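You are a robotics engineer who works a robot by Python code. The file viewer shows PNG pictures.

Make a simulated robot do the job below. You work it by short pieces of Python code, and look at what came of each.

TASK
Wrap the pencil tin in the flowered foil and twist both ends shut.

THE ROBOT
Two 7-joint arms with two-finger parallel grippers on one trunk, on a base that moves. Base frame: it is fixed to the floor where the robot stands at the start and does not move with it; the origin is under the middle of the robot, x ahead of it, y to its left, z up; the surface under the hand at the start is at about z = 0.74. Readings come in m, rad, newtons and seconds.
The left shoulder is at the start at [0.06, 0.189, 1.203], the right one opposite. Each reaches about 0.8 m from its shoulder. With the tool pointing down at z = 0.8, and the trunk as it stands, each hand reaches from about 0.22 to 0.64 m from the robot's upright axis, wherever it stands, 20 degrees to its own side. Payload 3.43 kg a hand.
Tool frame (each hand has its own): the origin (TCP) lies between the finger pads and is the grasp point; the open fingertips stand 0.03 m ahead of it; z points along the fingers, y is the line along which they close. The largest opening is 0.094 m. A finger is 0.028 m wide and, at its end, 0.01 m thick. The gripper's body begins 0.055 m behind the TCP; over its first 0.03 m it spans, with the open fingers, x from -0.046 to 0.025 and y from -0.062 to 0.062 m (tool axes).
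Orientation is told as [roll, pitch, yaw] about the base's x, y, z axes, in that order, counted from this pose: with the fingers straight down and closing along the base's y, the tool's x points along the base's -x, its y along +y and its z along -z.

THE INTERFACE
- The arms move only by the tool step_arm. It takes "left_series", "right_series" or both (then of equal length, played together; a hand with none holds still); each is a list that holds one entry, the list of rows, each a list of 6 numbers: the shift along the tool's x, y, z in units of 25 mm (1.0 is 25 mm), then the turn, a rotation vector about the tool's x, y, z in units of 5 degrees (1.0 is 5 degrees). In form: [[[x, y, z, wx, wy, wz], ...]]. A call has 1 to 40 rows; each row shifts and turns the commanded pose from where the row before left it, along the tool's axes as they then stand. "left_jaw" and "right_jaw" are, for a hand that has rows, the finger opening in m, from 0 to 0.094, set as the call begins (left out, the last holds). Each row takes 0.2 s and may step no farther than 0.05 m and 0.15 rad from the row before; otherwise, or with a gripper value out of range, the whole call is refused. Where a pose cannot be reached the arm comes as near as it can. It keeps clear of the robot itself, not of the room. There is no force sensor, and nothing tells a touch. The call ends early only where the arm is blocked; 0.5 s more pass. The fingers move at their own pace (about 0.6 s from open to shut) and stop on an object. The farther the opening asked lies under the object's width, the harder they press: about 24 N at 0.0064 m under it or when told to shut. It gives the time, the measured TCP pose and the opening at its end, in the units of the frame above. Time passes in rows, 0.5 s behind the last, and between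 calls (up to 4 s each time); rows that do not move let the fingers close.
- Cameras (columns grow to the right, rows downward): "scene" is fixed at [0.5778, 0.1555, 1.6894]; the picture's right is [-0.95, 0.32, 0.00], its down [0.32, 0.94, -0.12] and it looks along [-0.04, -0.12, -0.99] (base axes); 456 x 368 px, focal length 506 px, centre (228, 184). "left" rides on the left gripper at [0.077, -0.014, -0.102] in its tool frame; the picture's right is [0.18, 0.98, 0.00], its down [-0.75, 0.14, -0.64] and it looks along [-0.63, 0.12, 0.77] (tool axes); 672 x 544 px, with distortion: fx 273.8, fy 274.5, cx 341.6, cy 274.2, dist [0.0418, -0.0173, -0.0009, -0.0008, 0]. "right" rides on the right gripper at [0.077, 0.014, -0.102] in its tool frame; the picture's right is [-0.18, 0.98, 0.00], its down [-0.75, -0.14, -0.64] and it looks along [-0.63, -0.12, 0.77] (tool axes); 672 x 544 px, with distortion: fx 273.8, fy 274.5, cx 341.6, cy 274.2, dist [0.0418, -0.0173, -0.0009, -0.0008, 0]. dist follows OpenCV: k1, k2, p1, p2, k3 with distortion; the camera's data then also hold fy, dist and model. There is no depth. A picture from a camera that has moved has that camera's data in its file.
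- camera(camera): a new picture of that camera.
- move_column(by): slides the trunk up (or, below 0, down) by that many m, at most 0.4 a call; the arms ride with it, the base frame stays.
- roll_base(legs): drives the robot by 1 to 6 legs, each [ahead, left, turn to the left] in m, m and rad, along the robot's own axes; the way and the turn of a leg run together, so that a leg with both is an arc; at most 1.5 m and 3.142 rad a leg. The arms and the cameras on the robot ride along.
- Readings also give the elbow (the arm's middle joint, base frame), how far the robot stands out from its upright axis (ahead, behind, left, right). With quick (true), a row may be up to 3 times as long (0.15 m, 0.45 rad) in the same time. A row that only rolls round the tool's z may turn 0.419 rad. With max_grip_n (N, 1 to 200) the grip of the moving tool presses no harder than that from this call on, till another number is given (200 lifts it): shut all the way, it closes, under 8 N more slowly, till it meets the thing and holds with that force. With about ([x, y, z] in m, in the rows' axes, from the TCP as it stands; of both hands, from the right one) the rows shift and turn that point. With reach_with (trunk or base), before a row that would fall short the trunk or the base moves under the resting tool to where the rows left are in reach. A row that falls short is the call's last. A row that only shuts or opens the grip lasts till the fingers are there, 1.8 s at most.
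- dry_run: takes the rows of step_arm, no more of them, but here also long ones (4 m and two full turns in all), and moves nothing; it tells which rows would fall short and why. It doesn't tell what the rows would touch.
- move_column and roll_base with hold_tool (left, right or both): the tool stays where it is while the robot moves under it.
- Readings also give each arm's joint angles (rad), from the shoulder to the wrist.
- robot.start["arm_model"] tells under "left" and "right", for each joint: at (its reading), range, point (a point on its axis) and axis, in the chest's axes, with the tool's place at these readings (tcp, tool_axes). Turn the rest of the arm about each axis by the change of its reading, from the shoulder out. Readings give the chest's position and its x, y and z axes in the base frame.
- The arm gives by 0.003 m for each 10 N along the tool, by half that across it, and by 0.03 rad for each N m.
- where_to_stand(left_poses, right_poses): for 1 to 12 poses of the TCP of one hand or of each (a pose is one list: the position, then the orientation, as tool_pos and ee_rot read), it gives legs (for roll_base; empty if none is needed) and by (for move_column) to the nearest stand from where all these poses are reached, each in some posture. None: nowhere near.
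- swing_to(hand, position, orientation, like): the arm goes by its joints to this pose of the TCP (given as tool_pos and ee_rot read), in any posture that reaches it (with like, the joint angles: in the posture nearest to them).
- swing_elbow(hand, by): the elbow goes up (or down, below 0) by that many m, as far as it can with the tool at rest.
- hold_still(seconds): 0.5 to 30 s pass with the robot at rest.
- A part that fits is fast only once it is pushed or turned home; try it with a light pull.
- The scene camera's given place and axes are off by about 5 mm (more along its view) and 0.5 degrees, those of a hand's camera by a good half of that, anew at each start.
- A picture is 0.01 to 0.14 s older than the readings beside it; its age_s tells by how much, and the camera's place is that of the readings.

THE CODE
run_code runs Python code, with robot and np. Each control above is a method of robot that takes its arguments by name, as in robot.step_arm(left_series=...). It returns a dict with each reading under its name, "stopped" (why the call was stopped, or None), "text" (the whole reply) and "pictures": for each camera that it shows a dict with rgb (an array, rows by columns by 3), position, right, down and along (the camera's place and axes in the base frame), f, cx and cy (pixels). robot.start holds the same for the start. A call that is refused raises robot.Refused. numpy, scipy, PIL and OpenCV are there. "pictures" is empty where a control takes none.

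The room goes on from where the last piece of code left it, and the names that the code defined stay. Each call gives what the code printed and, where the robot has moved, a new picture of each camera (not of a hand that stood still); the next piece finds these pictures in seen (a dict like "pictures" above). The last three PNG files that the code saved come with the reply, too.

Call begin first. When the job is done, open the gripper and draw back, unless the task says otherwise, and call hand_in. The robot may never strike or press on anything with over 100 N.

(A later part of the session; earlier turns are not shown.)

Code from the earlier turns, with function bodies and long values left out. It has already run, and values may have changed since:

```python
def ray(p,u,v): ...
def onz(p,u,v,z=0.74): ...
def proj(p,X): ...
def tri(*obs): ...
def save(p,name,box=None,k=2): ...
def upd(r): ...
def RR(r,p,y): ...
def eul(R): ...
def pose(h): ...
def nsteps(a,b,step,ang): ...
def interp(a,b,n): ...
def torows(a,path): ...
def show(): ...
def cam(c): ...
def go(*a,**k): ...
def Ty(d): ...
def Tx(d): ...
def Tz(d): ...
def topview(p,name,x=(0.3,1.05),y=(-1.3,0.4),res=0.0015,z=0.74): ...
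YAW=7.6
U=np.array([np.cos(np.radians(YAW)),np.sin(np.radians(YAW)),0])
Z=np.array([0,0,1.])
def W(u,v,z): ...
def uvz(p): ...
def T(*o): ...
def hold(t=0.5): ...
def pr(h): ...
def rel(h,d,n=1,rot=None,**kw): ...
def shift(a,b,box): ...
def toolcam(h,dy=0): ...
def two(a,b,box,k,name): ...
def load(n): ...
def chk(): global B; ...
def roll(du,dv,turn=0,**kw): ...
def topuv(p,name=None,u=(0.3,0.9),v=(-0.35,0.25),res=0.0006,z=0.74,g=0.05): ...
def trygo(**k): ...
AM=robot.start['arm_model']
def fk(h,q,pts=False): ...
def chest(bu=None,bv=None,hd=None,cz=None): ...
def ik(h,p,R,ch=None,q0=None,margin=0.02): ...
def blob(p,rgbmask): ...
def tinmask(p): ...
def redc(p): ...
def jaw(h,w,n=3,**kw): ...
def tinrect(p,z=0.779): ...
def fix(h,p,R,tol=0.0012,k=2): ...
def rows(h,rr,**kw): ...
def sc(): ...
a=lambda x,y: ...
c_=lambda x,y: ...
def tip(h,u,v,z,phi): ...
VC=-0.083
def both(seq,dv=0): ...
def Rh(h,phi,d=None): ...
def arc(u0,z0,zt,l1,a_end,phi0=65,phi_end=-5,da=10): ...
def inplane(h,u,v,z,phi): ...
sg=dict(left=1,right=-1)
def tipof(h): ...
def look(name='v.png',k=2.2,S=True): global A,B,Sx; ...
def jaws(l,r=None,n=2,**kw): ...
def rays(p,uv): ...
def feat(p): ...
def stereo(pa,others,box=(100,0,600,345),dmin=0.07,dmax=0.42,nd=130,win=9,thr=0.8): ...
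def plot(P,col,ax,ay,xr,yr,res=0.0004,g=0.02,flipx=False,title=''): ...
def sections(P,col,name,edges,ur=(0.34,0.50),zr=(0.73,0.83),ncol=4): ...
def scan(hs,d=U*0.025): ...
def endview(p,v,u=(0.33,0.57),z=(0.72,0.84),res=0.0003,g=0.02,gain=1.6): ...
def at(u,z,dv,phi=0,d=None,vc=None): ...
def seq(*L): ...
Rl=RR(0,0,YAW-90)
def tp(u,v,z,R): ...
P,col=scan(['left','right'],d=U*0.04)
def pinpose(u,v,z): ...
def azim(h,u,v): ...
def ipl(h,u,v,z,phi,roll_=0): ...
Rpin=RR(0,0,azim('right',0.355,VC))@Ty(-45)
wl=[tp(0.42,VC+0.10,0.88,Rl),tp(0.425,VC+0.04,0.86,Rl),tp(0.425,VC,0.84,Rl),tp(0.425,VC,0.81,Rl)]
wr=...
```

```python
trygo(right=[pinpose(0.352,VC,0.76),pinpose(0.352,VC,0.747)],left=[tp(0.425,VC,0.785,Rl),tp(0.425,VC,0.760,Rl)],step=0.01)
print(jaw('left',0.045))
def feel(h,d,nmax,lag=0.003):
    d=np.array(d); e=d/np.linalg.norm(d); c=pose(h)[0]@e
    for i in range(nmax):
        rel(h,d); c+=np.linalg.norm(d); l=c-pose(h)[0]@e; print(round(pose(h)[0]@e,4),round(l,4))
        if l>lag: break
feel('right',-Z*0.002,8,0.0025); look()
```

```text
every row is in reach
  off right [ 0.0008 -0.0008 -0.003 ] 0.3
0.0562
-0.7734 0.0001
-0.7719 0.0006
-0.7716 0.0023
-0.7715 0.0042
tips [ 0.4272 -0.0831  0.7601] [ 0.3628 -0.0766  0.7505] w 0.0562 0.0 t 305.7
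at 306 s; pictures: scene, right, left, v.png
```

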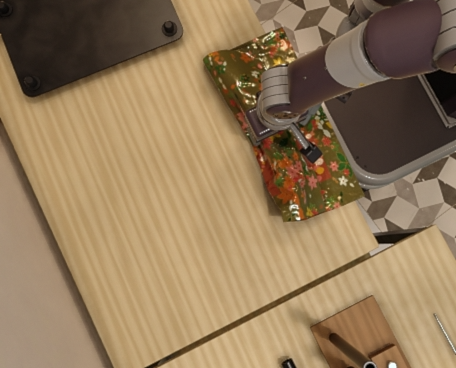

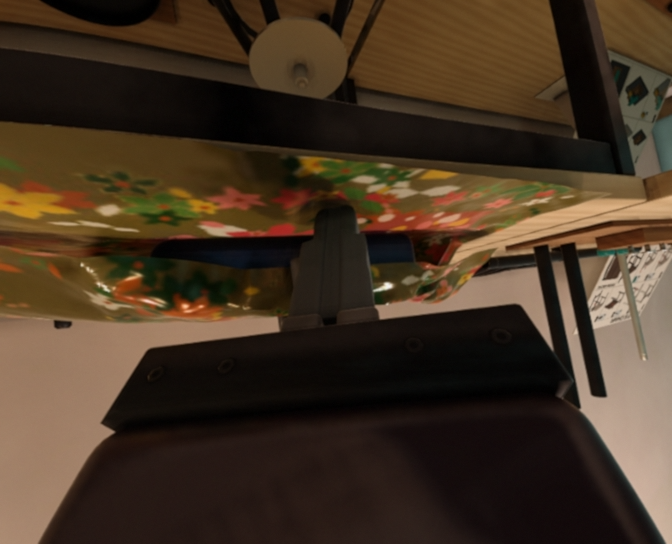

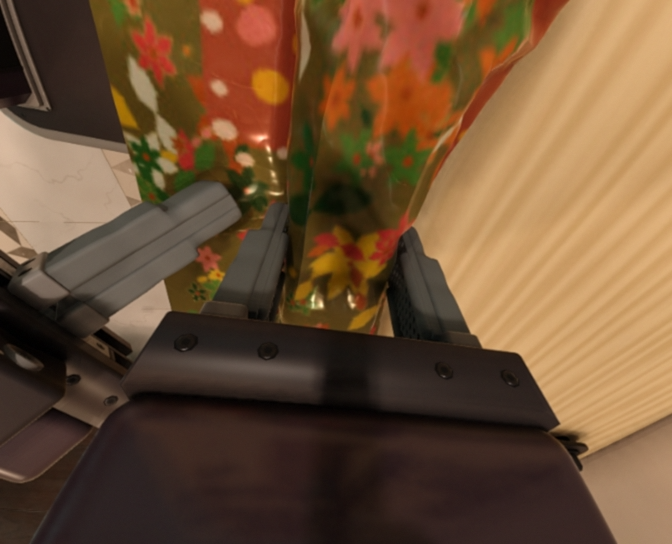

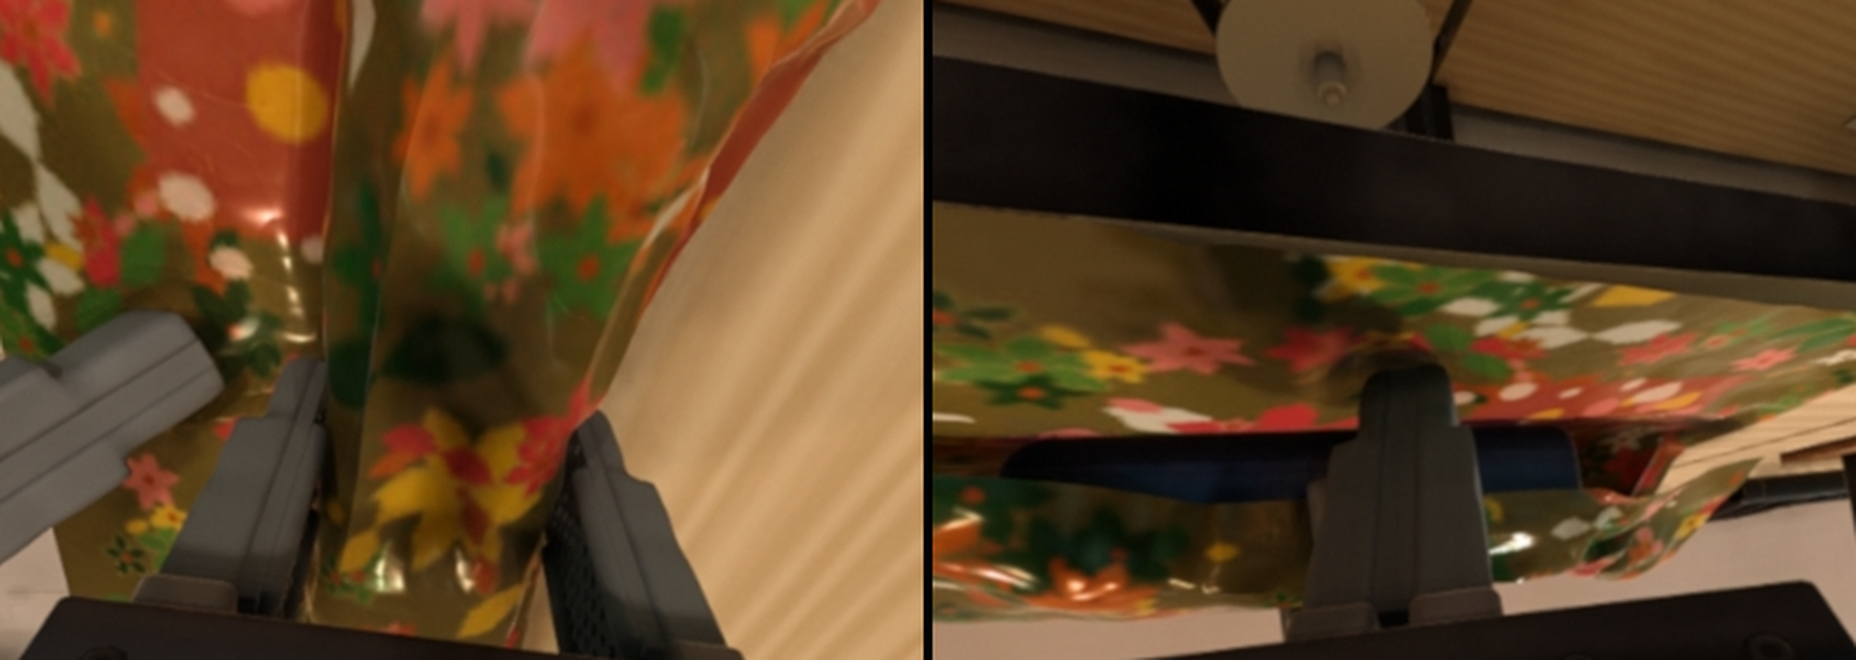

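```python
rel('right',Z*0.0022); rel('left',Z*0.004,n=2)
Bref=cam('right')
for i in range(5):
    rel('left',U*0.006,n=2); B=cam('right'); sh=shift(Bref,B,(180,160,420,200)); print(tipof('left'),tipof('right'),sh)
    if sh is None or np.hypot(*sh)>2.5: break
look()
```

```text
[ 0.4321 -0.0846  0.7639] [ 0.3626 -0.0766  0.7505] (0.5, 0.48)
[ 0.4385 -0.0828  0.7657] [ 0.3626 -0.0766  0.7505] (0.24, 0.31)
[ 0.4446 -0.0836  0.7654] [ 0.3626 -0.0766  0.7505] (0.36, 0.32)
[ 0.4486 -0.0811  0.7636] [ 0.3626 -0.0766  0.7505] (-0.11, -0.01)
[ 0.4569 -0.0814  0.7648] [ 0.3628 -0.0766  0.7505] (1.58, 6.27)
tips [ 0.4569 -0.0814  0.7648] [ 0.3628 -0.0766  0.7505] w 0.0562 0.0 t 311.3
at 312 s; pictures: scene, left, v.png
```

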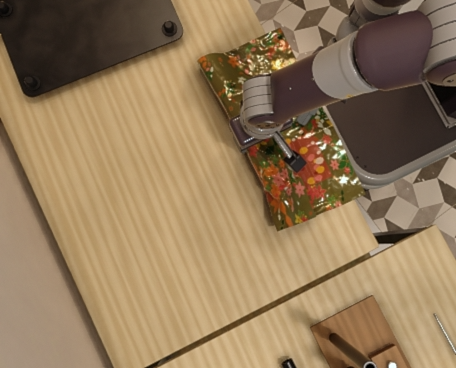

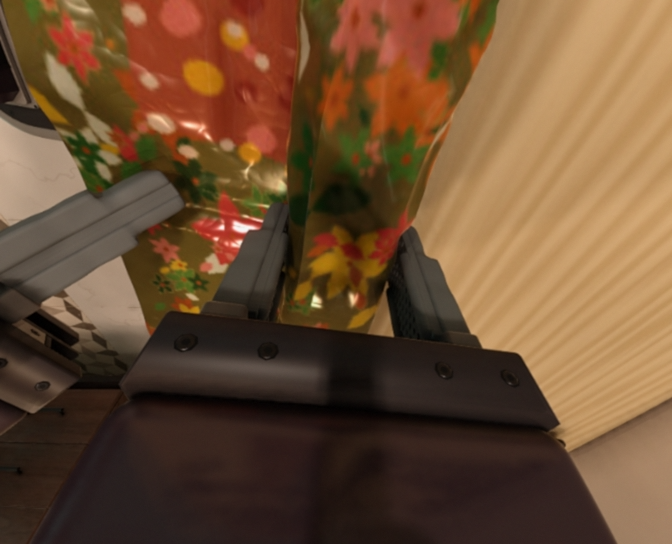

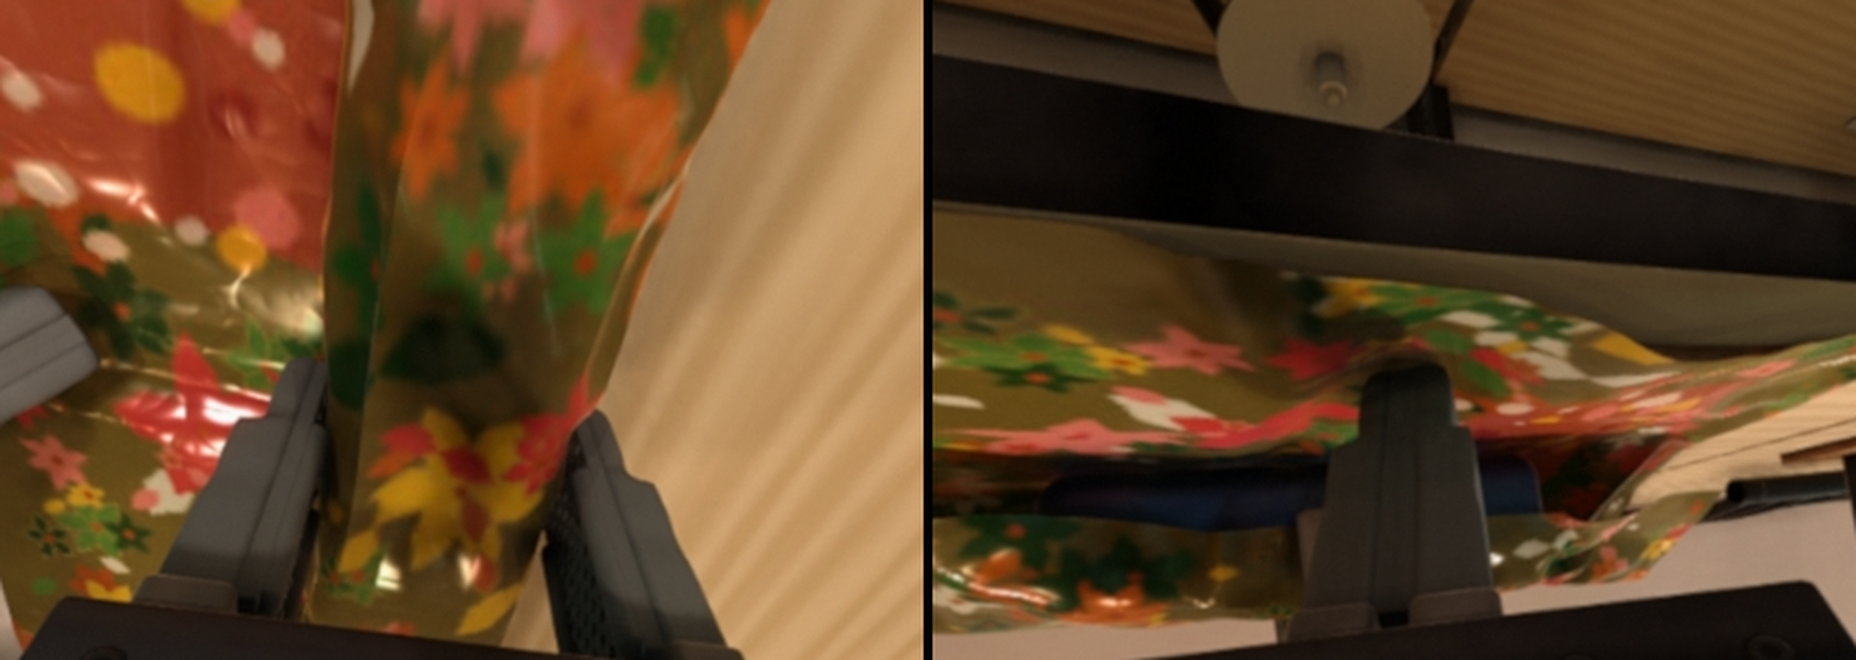

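```python
rel('left',-U*0.002); rel('left',-Z*0.005,n=2); print(tipof('left'))
rel('right',Z*0.02,n=2); jaw('left',0.08)
trygo(left=[tp(0.455,VC,0.83,Rl),tp(0.44,VC+0.06,0.87,Rl),tp(0.40,VC+0.17,0.88,Rh('left',0,10))],right=[pinpose(0.32,VC-0.02,0.80),ipl('right',0.31,VC-0.09,0.85,25),ipl('right',0.33,VC-0.14,0.89,0)],step=0.025,ang=0.14,rj=0.08)
trygo(right=[tp(0.38,VC-0.17,0.88,Rh('right',0,3))],step=0.025,ang=0.14)
S=sc(); topuv(S,'t.png',u=(0.25,0.55),v=(-0.35,0.2),res=0.0006); look()
```

```text
[ 0.4542 -0.0811  0.76  ]
every row is in reach
  off right [-0.004  -0.0001 -0.0015] 0.3
every row is in reach
  off right [ 0.0031  0.0002 -0.0009] 0.2
tips [0.3988 0.0859 0.8791] [ 0.3832 -0.2533  0.8791] w 0.0801 0.0797 t 320.5
at 320 s; pictures: scene, right, left, t.png, v.png
```

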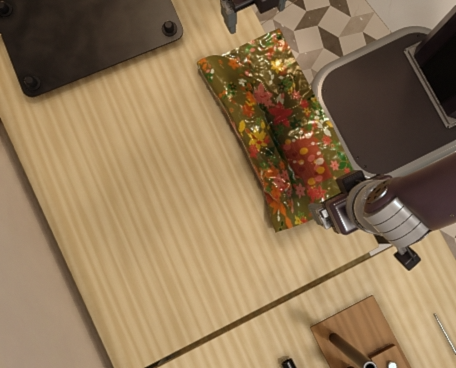

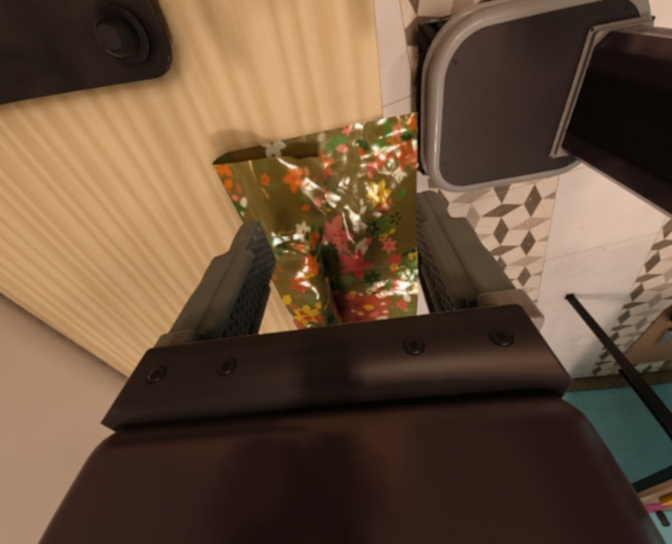

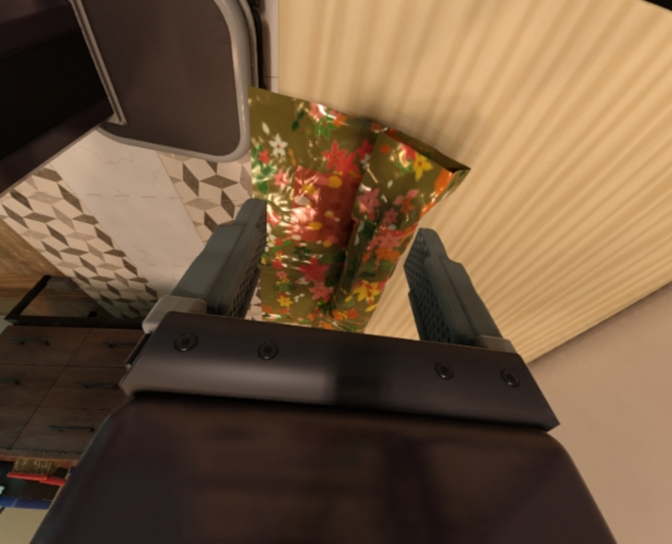

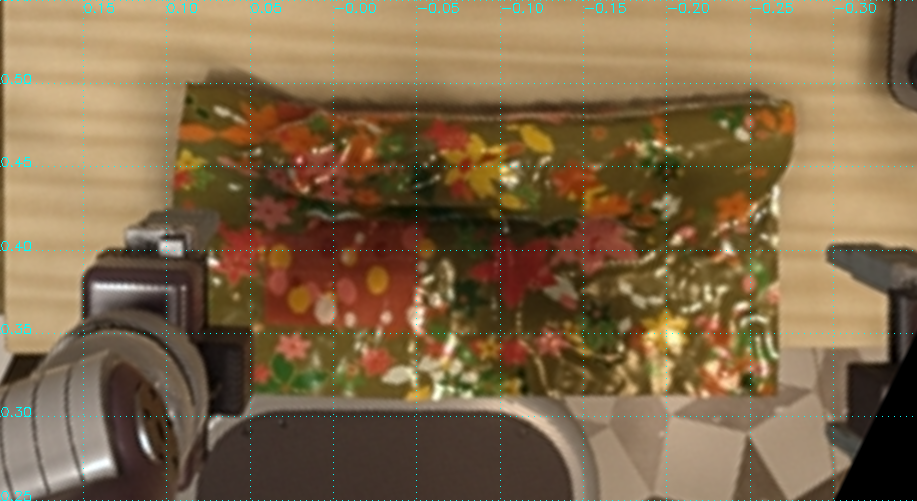

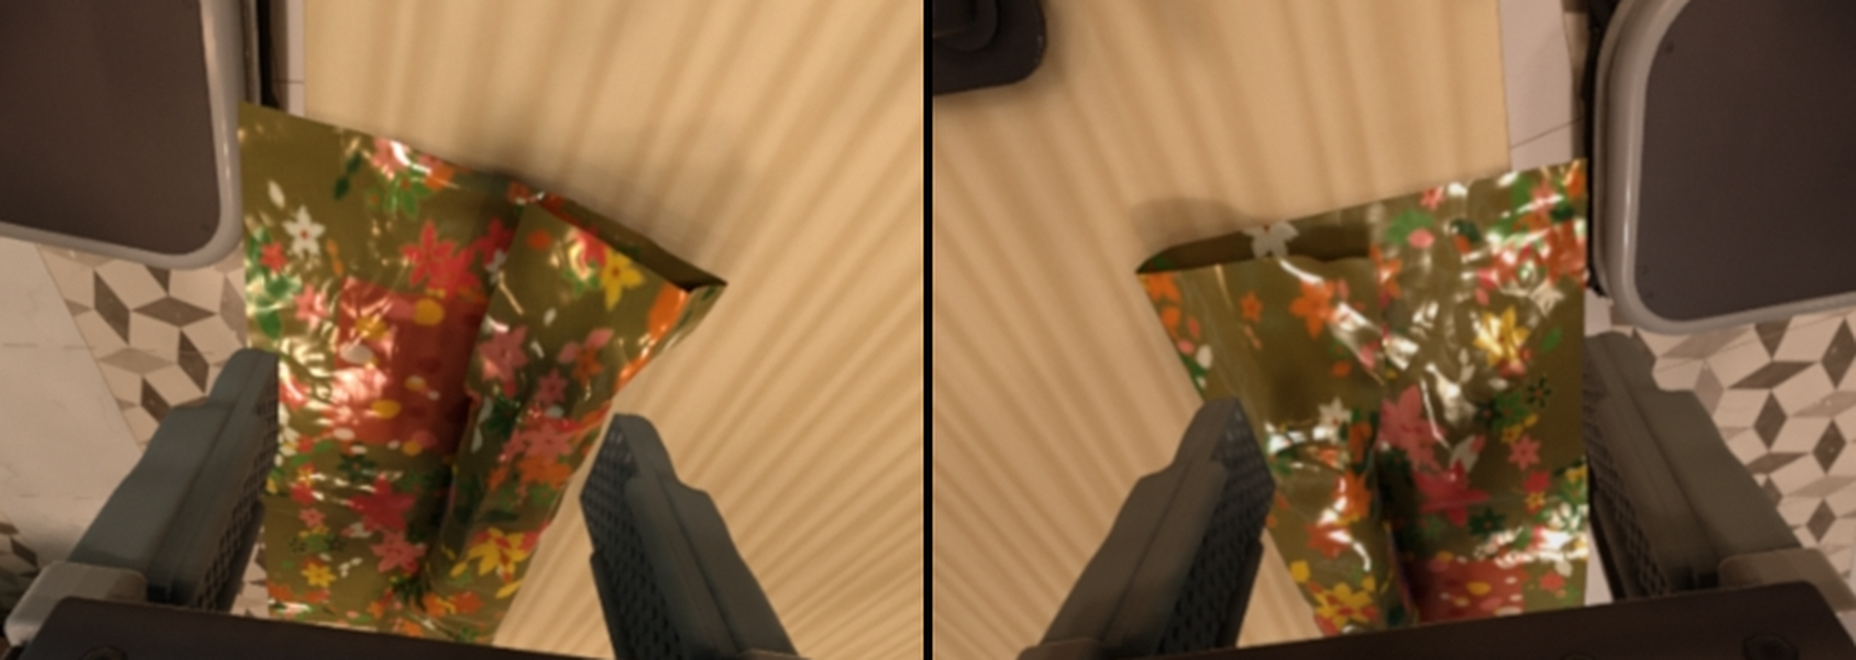

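```python
roll(-0.055,0)
VC=-0.084; VH=dict(left=VC+0.10,right=VC-0.10); DEL=3
wp={h:[inplane(h,0.31,VH[h]+0.04*sg[h],0.86,0),inplane(h,0.29,VH[h]+0.02*sg[h],0.83,35),tip(h,0.28,VH[h]+0.015*sg[h],0.75,64)] for h in sg}
ok=trygo(**wp,step=0.025,ang=0.12,lj=0.06,rj=0.06)
ok=ok and trygo(**both([(0.30,0.746,66)]),step=0.012)
look(); show()
```

```text
base uv [-0.1005 -0.0834] head 7.6 None
every row is in reach
  off left [-0.0023 -0.0016 -0.0012] 0.1
every row is in reach
  off left [0.0026 0.001  0.0013] 0.2
tips [0.3027 0.0166 0.7473] [ 0.2975 -0.1826  0.746 ] w 0.0603 0.0597 t 326.5
left [0.2705 0.0545 0.7595] [ 66.   -1.4 -85.3] w 0.0603 q [-0.532, 1.152, 1.461, 0.84, 0.433, -1.433, -1.405] el [0.1252, 0.021, 1.1102]
right [ 0.2922 -0.1467  0.7584] [-65.5  -1.  100.3] w 0.0597 q [-0.571, 1.311, 1.084, 1.21, 0.468, -1.555, -1.328] el [0.1755, -0.1266, 1.1013]
t 326.5 base [-0.0885, -0.096, 0.132] chest [-0.0858, -0.0971, 1.1989] stopped None
at 327 s; pictures: scene, right, left, v.png
```

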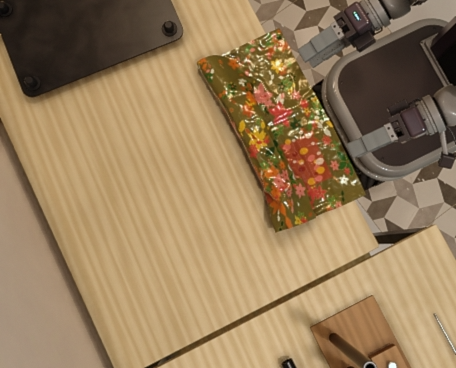

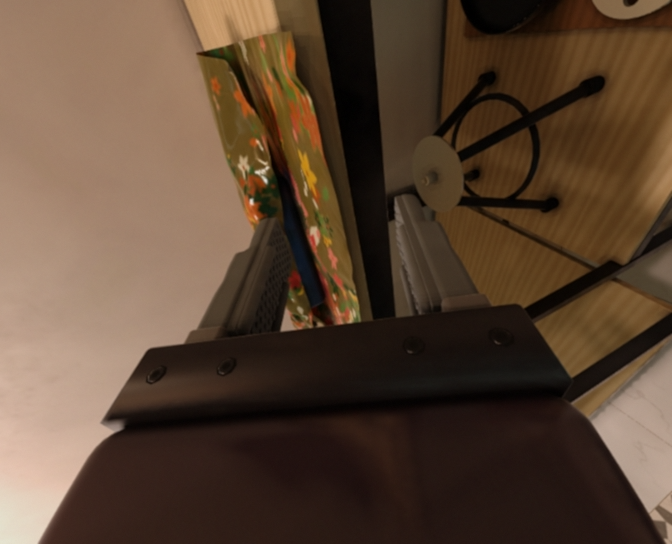

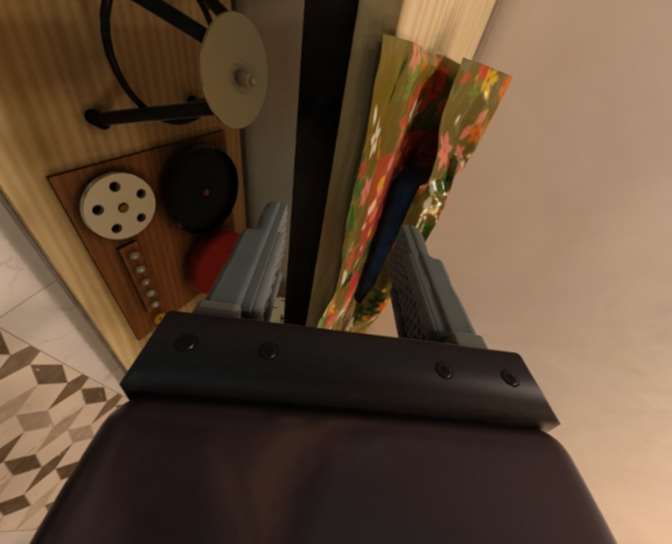

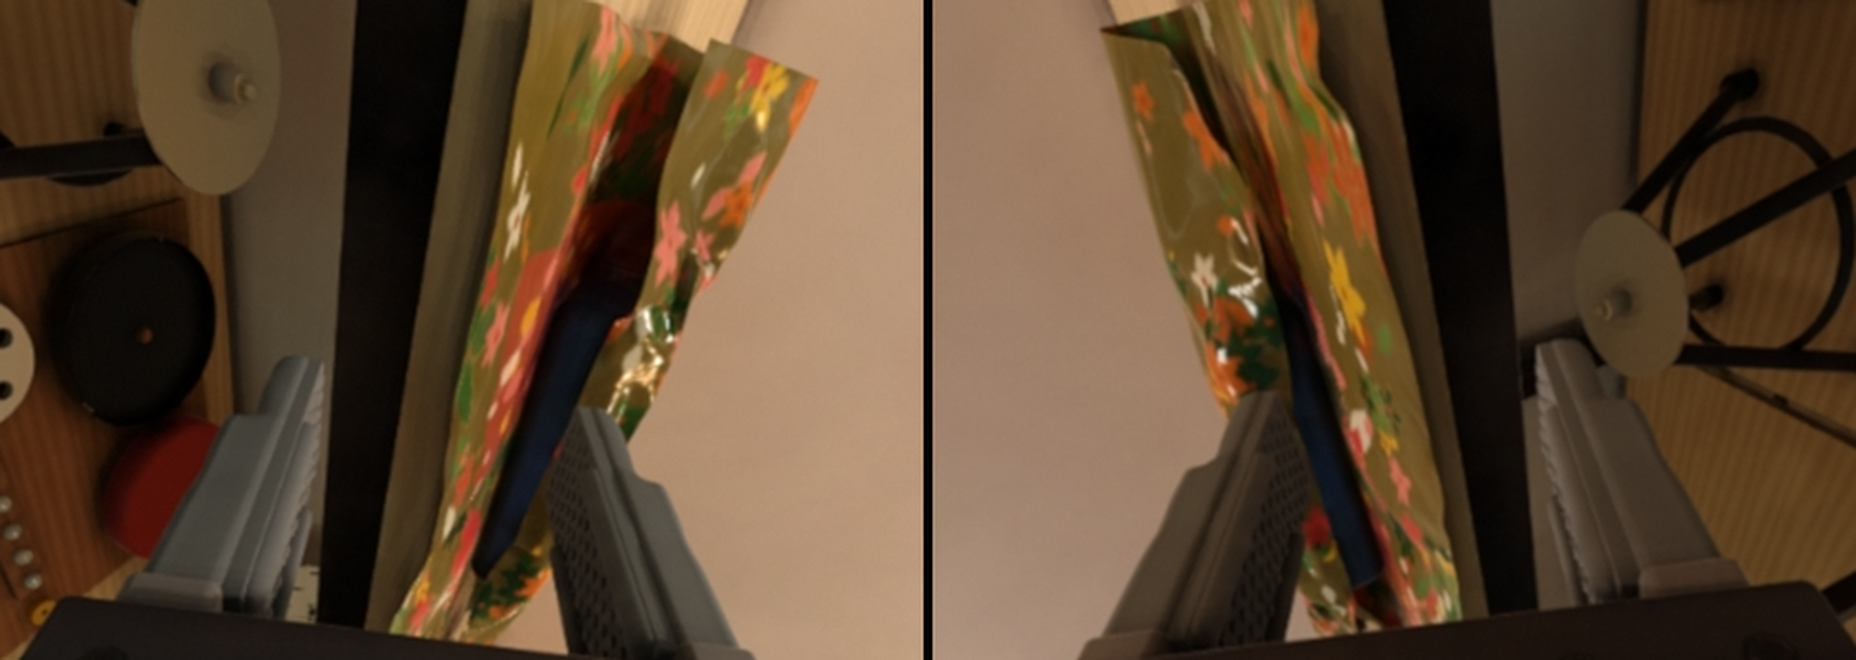

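```python
ok=trygo(**both([(0.341,0.750,68),(0.341,0.765,69),(0.343,0.776,69)]),step=0.01)
jaws(0.04);jaws(0.02);jaws(0.008)
look()
```

```text
every row is in reach
tips [0.3437 0.0176 0.7762] [ 0.3423 -0.1847  0.776 ] w 0.0084 0.0076 t 331.6
at 332 s; pictures: scene, right, left, v.png
```

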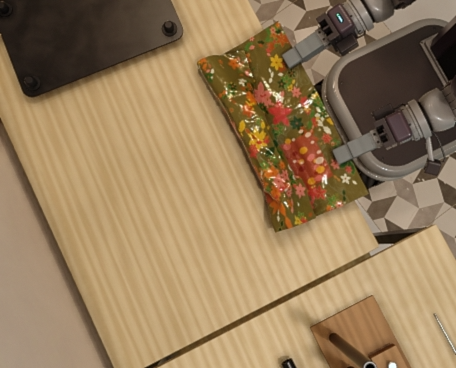

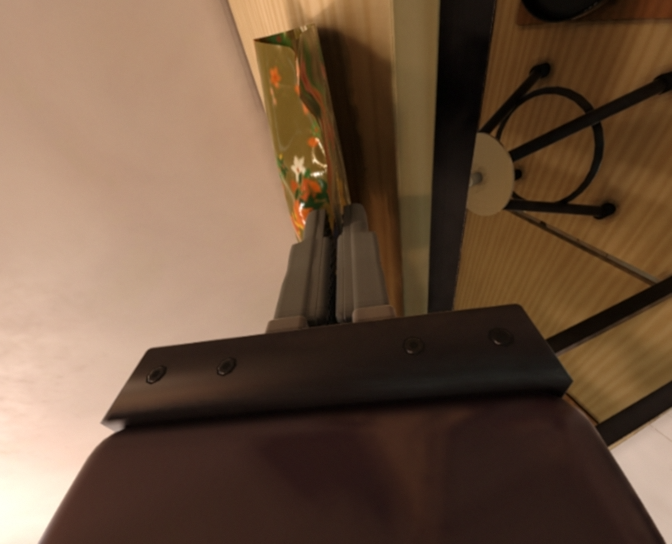

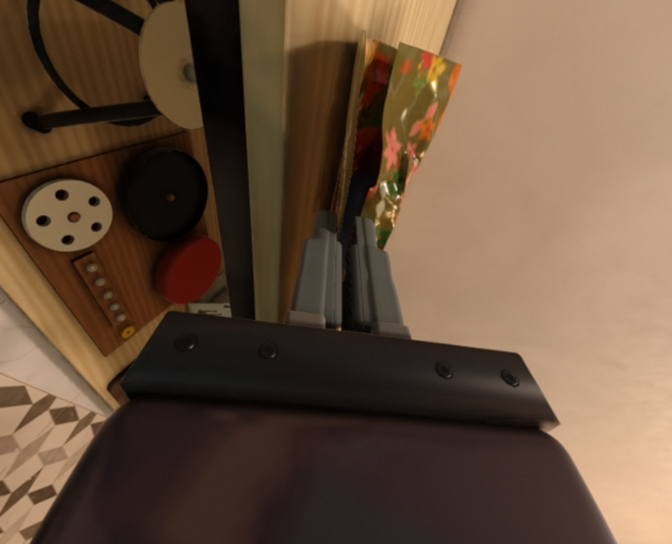

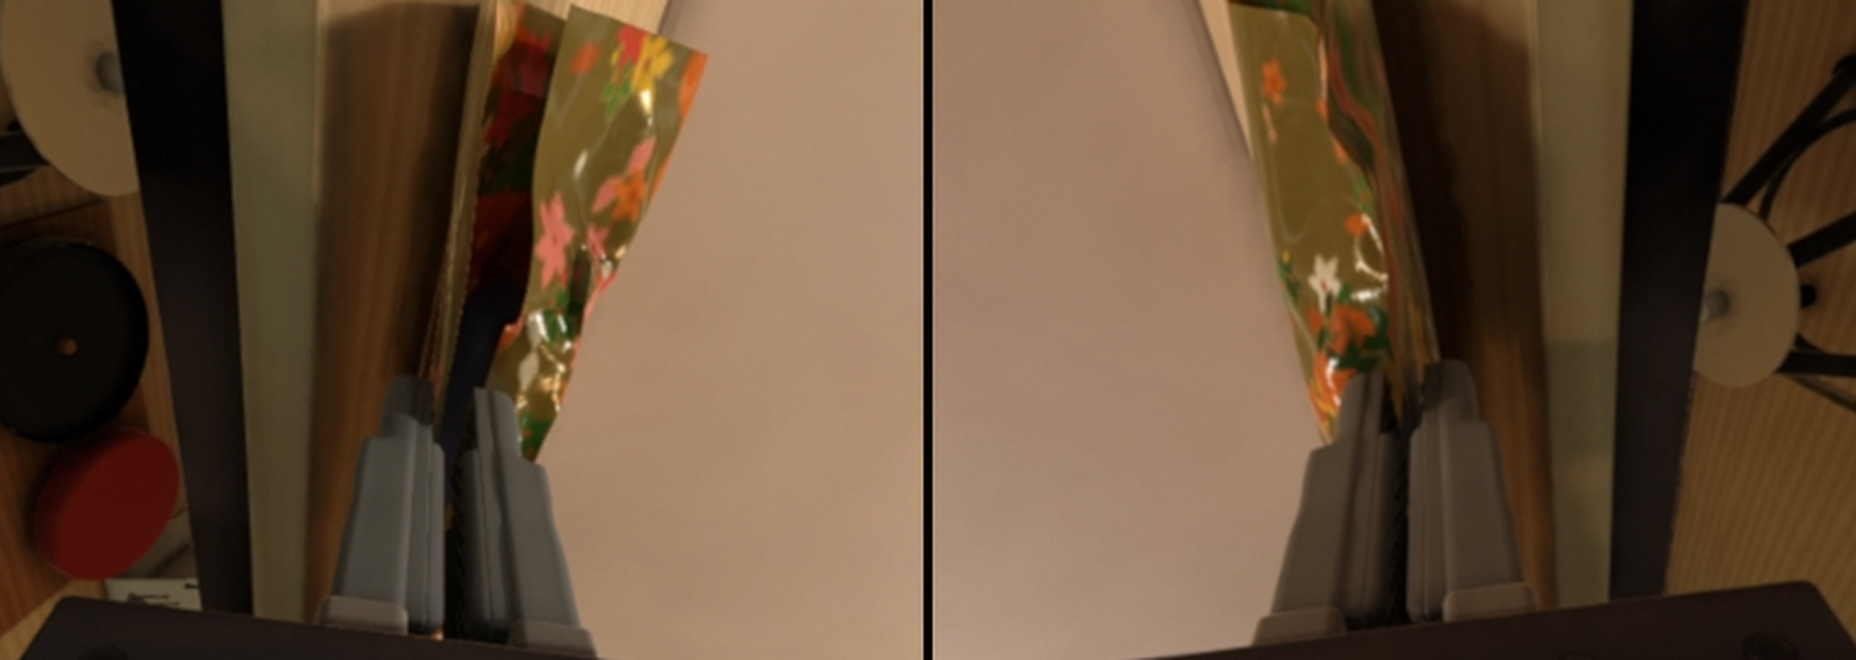

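```python
jaws(0.0); 
u0=0.4265
sq=[(u0-l*np.cos(np.radians(a)),0.742+l*np.sin(np.radians(a)),max(85-a,0)) for a,l in ((30,0.091),(40,0.092),(50,0.093),(60,0.0935),(70,0.094),(80,0.0945))]
ok=trygo(**both(sq),step=0.01,ang=0.1); look(); show()
```

```text
every row is in reach
tips [0.4094 0.0136 0.8341] [ 0.4123 -0.1848  0.8342] w 0.0016 0.0016 t 336.5
left [0.401  0.0689 0.8639] [  5.4  -3.2 -82.7] w 0.0016 q [-0.178, 1.089, 0.115, 1.567, 0.134, 0.269, -1.525] el [0.2474, 0.0856, 1.3092]
right [ 0.4307 -0.1306  0.864 ] [-5.  -3.  97.8] w 0.0016 q [-0.175, 0.951, 0.408, 1.356, 0.117, 0.33, -1.504] el [0.2748, -0.1878, 1.3012]
t 336.5 base [-0.0885, -0.0959, 0.132] chest [-0.0848, -0.099, 1.2099] stopped None
at 337 s; pictures: scene, right, left, v.png
```

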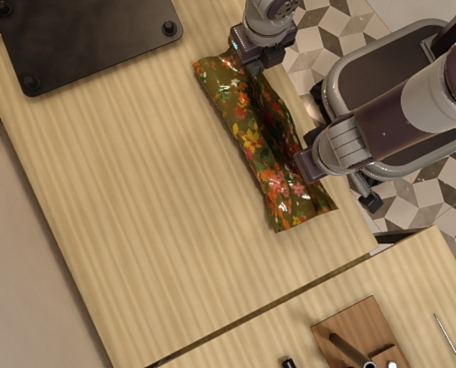

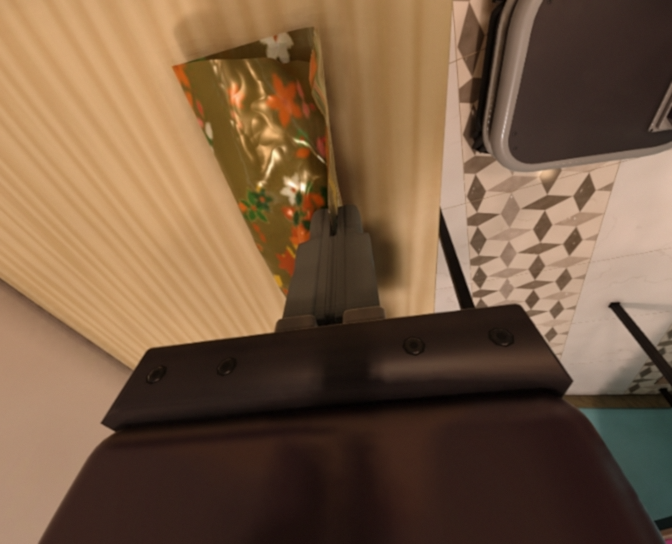

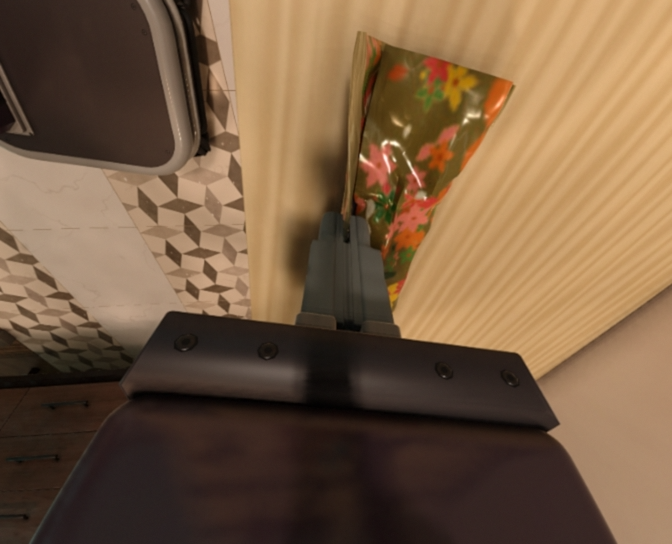

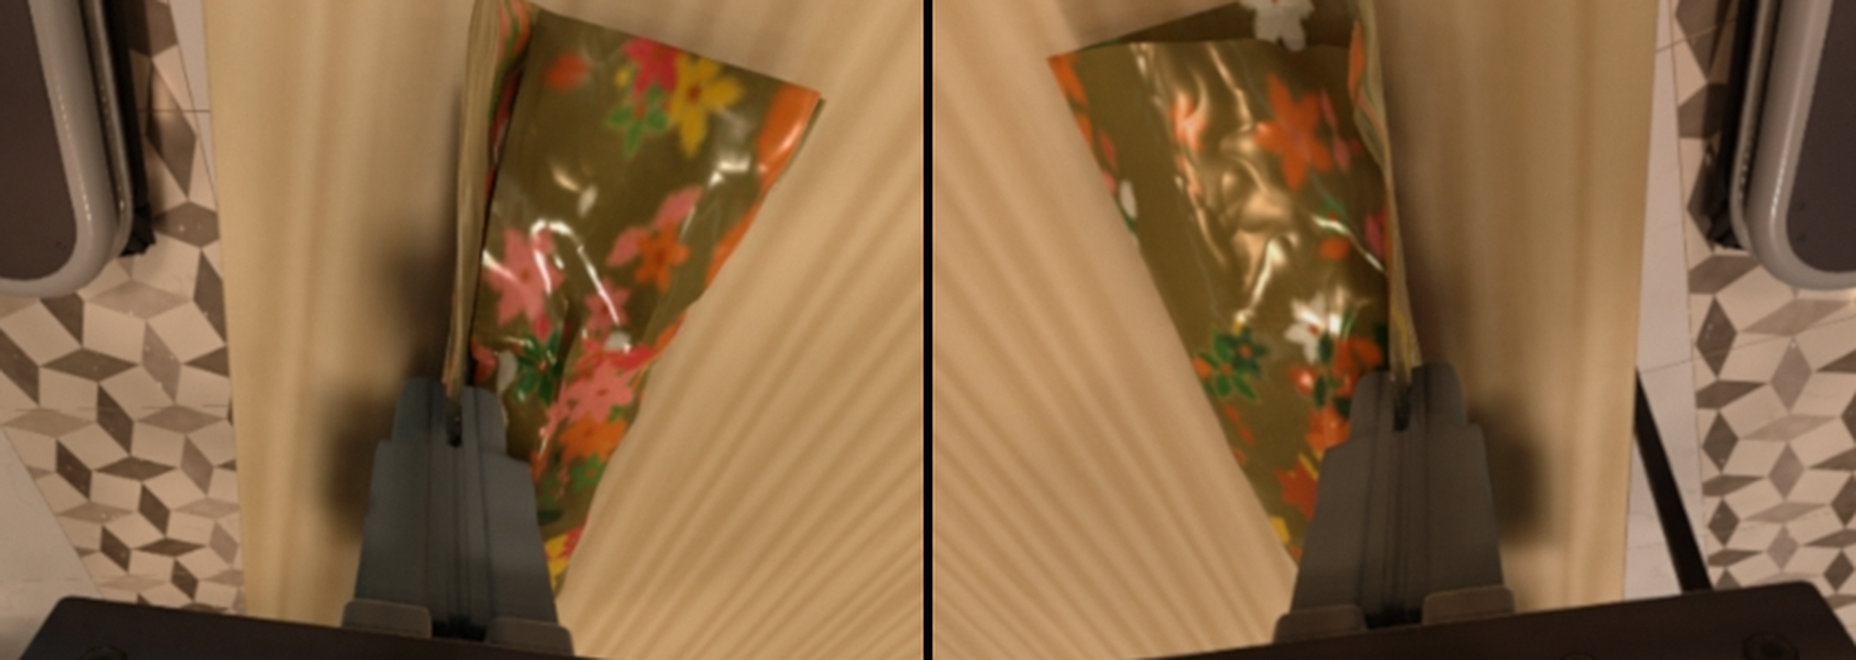

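```python
roll(0.11,0,hold_tool='both'); print(tipof('left'),tipof('right'))
sq=[(u0,0.8375,-5)]+[(u0-l*np.cos(np.radians(a)),0.787+l*np.sin(np.radians(a)),ph) for a,ph,l in ((105,-15,0.0515),(120,-25,0.052),(135,-31,0.053),(150,-33,0.054),(162,-33,0.055))]
ok=trygo(**both(sq[:2]),step=0.01,ang=0.1)
roll(0.08,0,hold_tool='both'); print(tipof('left'),tipof('right'))
ok=ok and trygo(**both(sq[2:]),step=0.01,ang=0.1); look(); show()
```

```text
base uv [ 0.0093 -0.083 ] head 7.7 None
[0.4058 0.0155 0.8344] [ 0.4095 -0.1833  0.8351]
every row is in reach
base uv [ 0.0916 -0.0861] head 7.6 None
[0.4421 0.0194 0.8349] [ 0.441  -0.1834  0.8358]
left hand would fall short: row 8 (row 8: joint 6 at its end (1 is at the shoulder); short by 0.006 m and 0.0 rad; no clear posture reaches the last pose from here; it does with the base 0.1 m ahead and 0.0 to the left; it does with the tool turned by [0.192, -0.157, -0.087] rad about the base axes; with reach_with the robot looks for a place from which the rows are in reach)
right hand would fall short: row 8 (row 8: joint 3, 6 at its end (1 is at the shoulder); short by 0.007 m and 0.017 rad; no clear posture reaches the last pose from here; it does with the base 0.1 m ahead and 0.0 to the left; it does with the tool turned by [0.035, -0.262, -0.017] rad about the base axes; with reach_with the robot looks for a place from which the rows are in reach)
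tips [0.4421 0.0194 0.8349] [ 0.441  -0.1834  0.8358] w 0.0016 0.0016 t 343.2
left [0.4432 0.0803 0.8638] [-15.1  -2.9 -81.5] w 0.0016 q [-0.211, 0.979, 0.258, 1.785, 0.288, 0.377, -1.639] el [0.4236, 0.0997, 1.3276]
right [ 0.4693 -0.1241  0.8647] [15.1 -2.9 96.5] w 0.0016 q [-0.208, 0.838, 0.522, 1.62, 0.265, 0.419, -1.602] el [0.4466, -0.1582, 1.3263]
t 343.2 base [0.1022, -0.0732, 0.132] chest [0.1028, -0.0721, 1.2196] stopped None
at 343 s; pictures: scene, right, left, v.png
```

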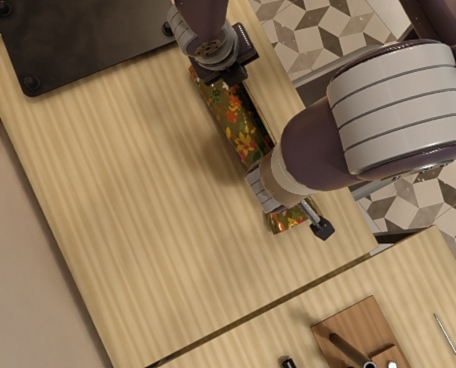

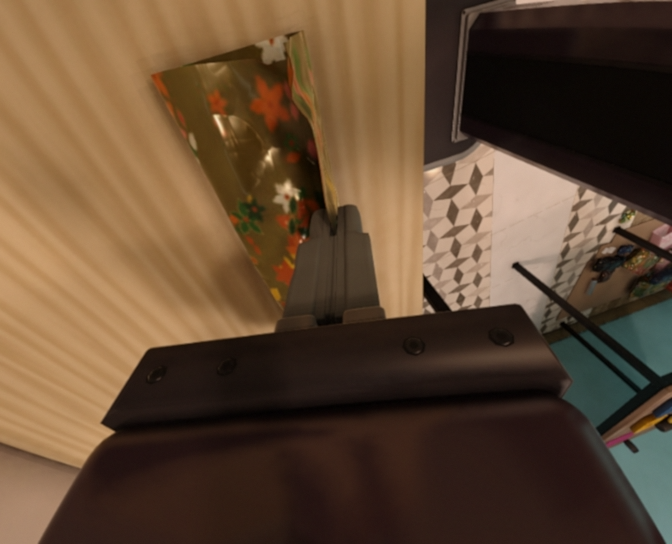

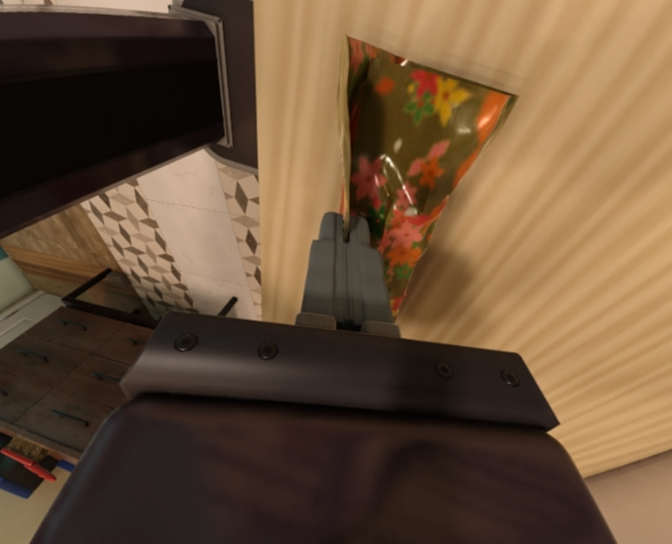

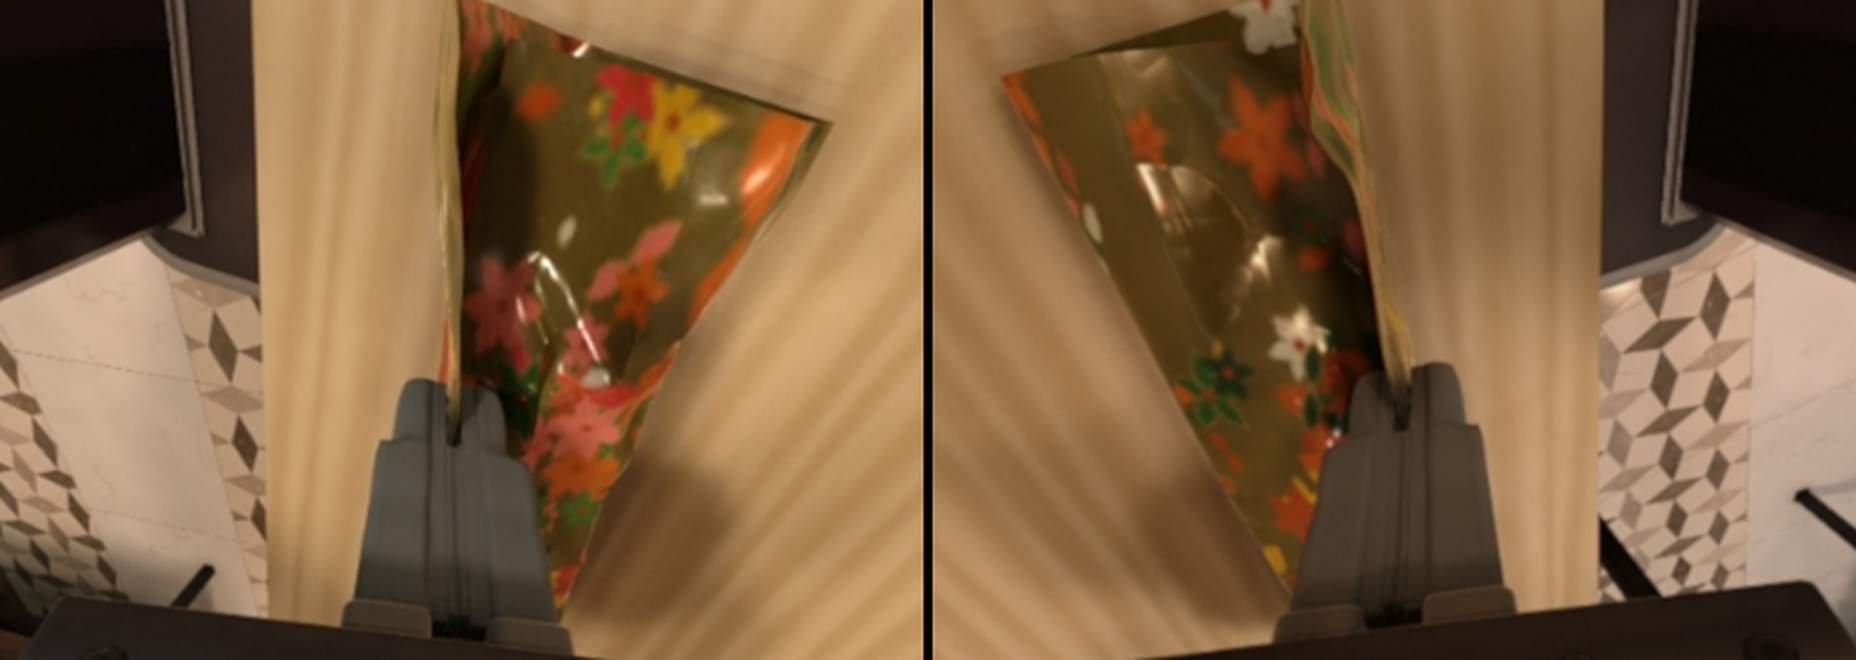

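```python
sq=[(u0-l*np.cos(np.radians(a)),0.787+l*np.sin(np.radians(a)),ph) for a,ph,l in ((120,-24,0.051),(135,-29,0.052),(150,-29,0.053),(162,-28,0.054))]
ok=trygo(**both(sq),step=0.01,ang=0.1); look(); show()
```

```text
every row is in reach
tips [0.4769 0.0151 0.8045] [ 0.4788 -0.1848  0.8051] w 0.0016 0.0016 t 345.2
left [0.4844 0.0816 0.831 ] [-28.   -2.9 -80.8] w 0.0016 q [-0.178, 1.304, 0.105, 1.367, 0.182, 0.846, -1.538] el [0.4473, 0.1115, 1.2541]
right [ 0.5131 -0.1195  0.8316] [27.8 -2.6 96.2] w 0.0016 q [-0.168, 1.197, 0.326, 1.225, 0.173, 0.867, -1.529] el [0.4781, -0.158, 1.253]
t 345.2 base [0.102, -0.0732, 0.132] chest [0.1007, -0.0717, 1.2194] stopped None
at 345 s; pictures: scene, right, left, v.png
```

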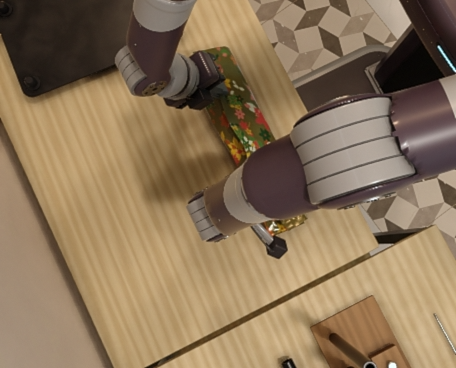

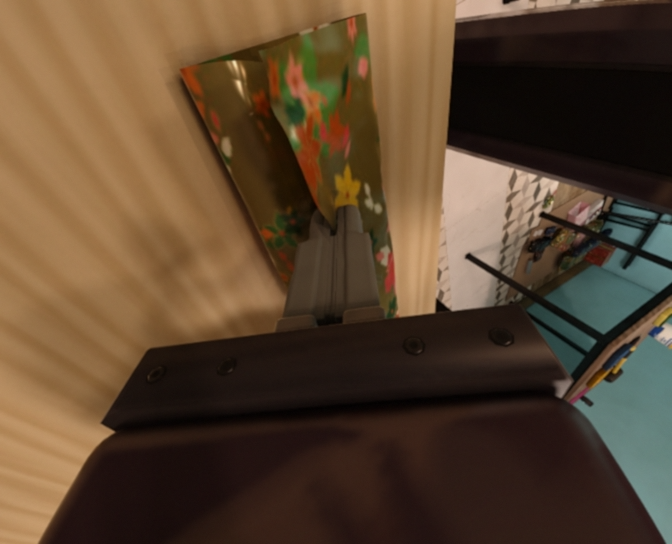

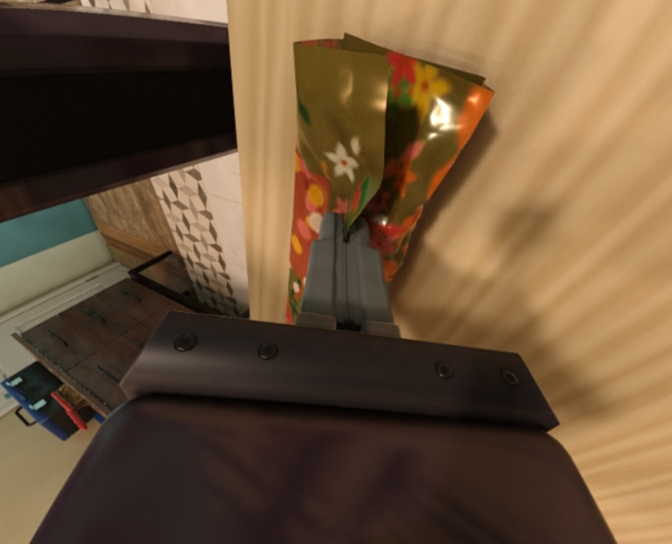

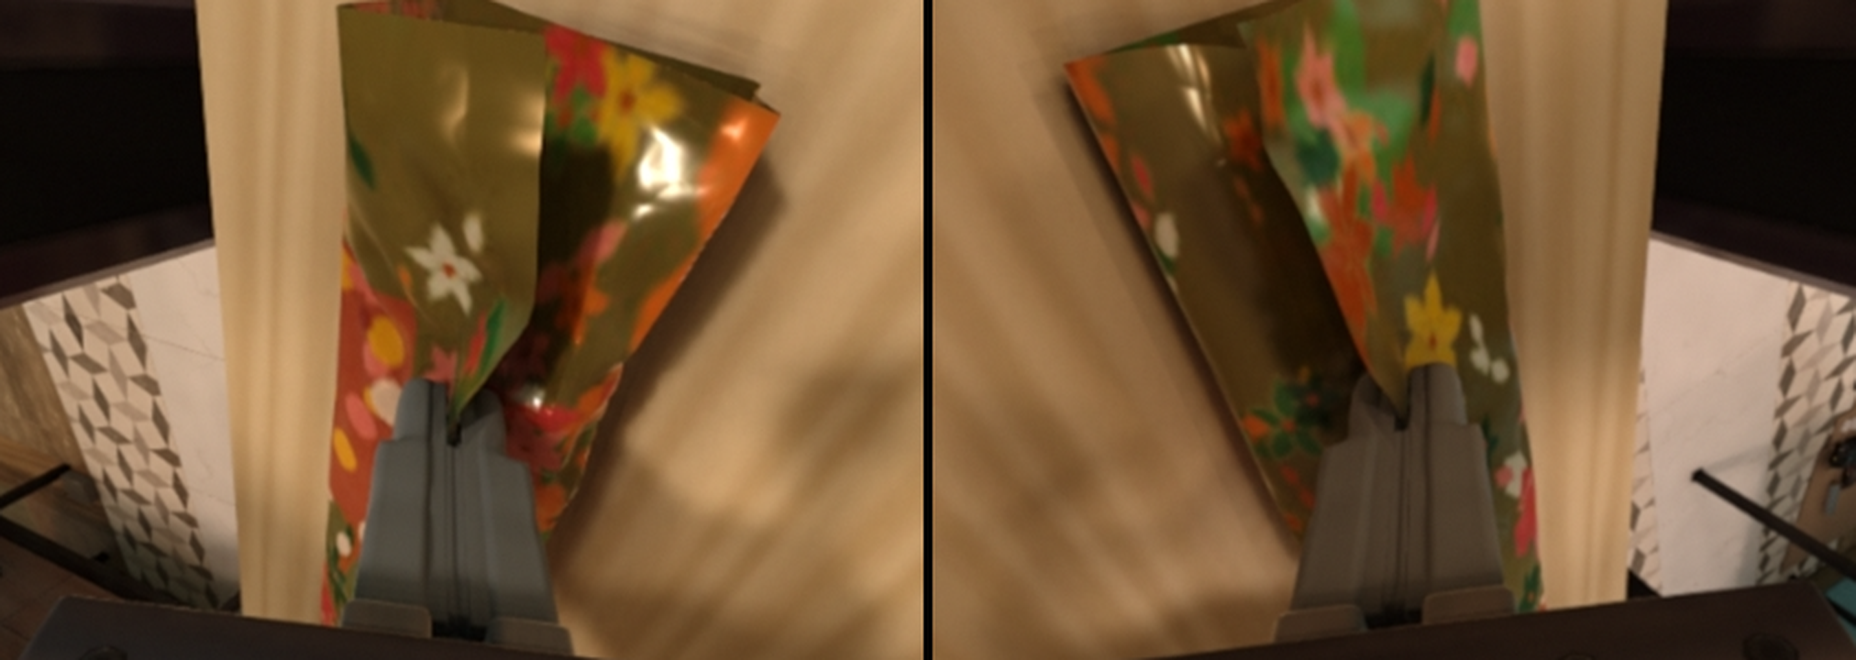

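```python
trygo(**both([(0.483,0.801,-27)]),step=0.006)
jaws(0.016)
trygo(**both([(0.505,0.834,-20)]),step=0.01)
trygo(**seq(at(0.50,0.87,0.12,phi=-5),at(0.44,0.86,0.15,d=15)),step=0.02,lj=0.08,rj=0.08)
P,col=scan(['left','right'],d=U*0.035)
sections(P,col,'sec.png',np.linspace(0.11,-0.275,9),ur=(0.39,0.55)); look()
```

```text
every row is in reach
every row is in reach
every row is in reach
  off left [0.0028 0.0011 0.    ] 0.4
tips [0.477  0.0671 0.8597] [ 0.4762 -0.2341  0.8579] w 0.0798 0.0801 t 350.9
at 351 s; pictures: scene, right, left, sec.png, v.png
```

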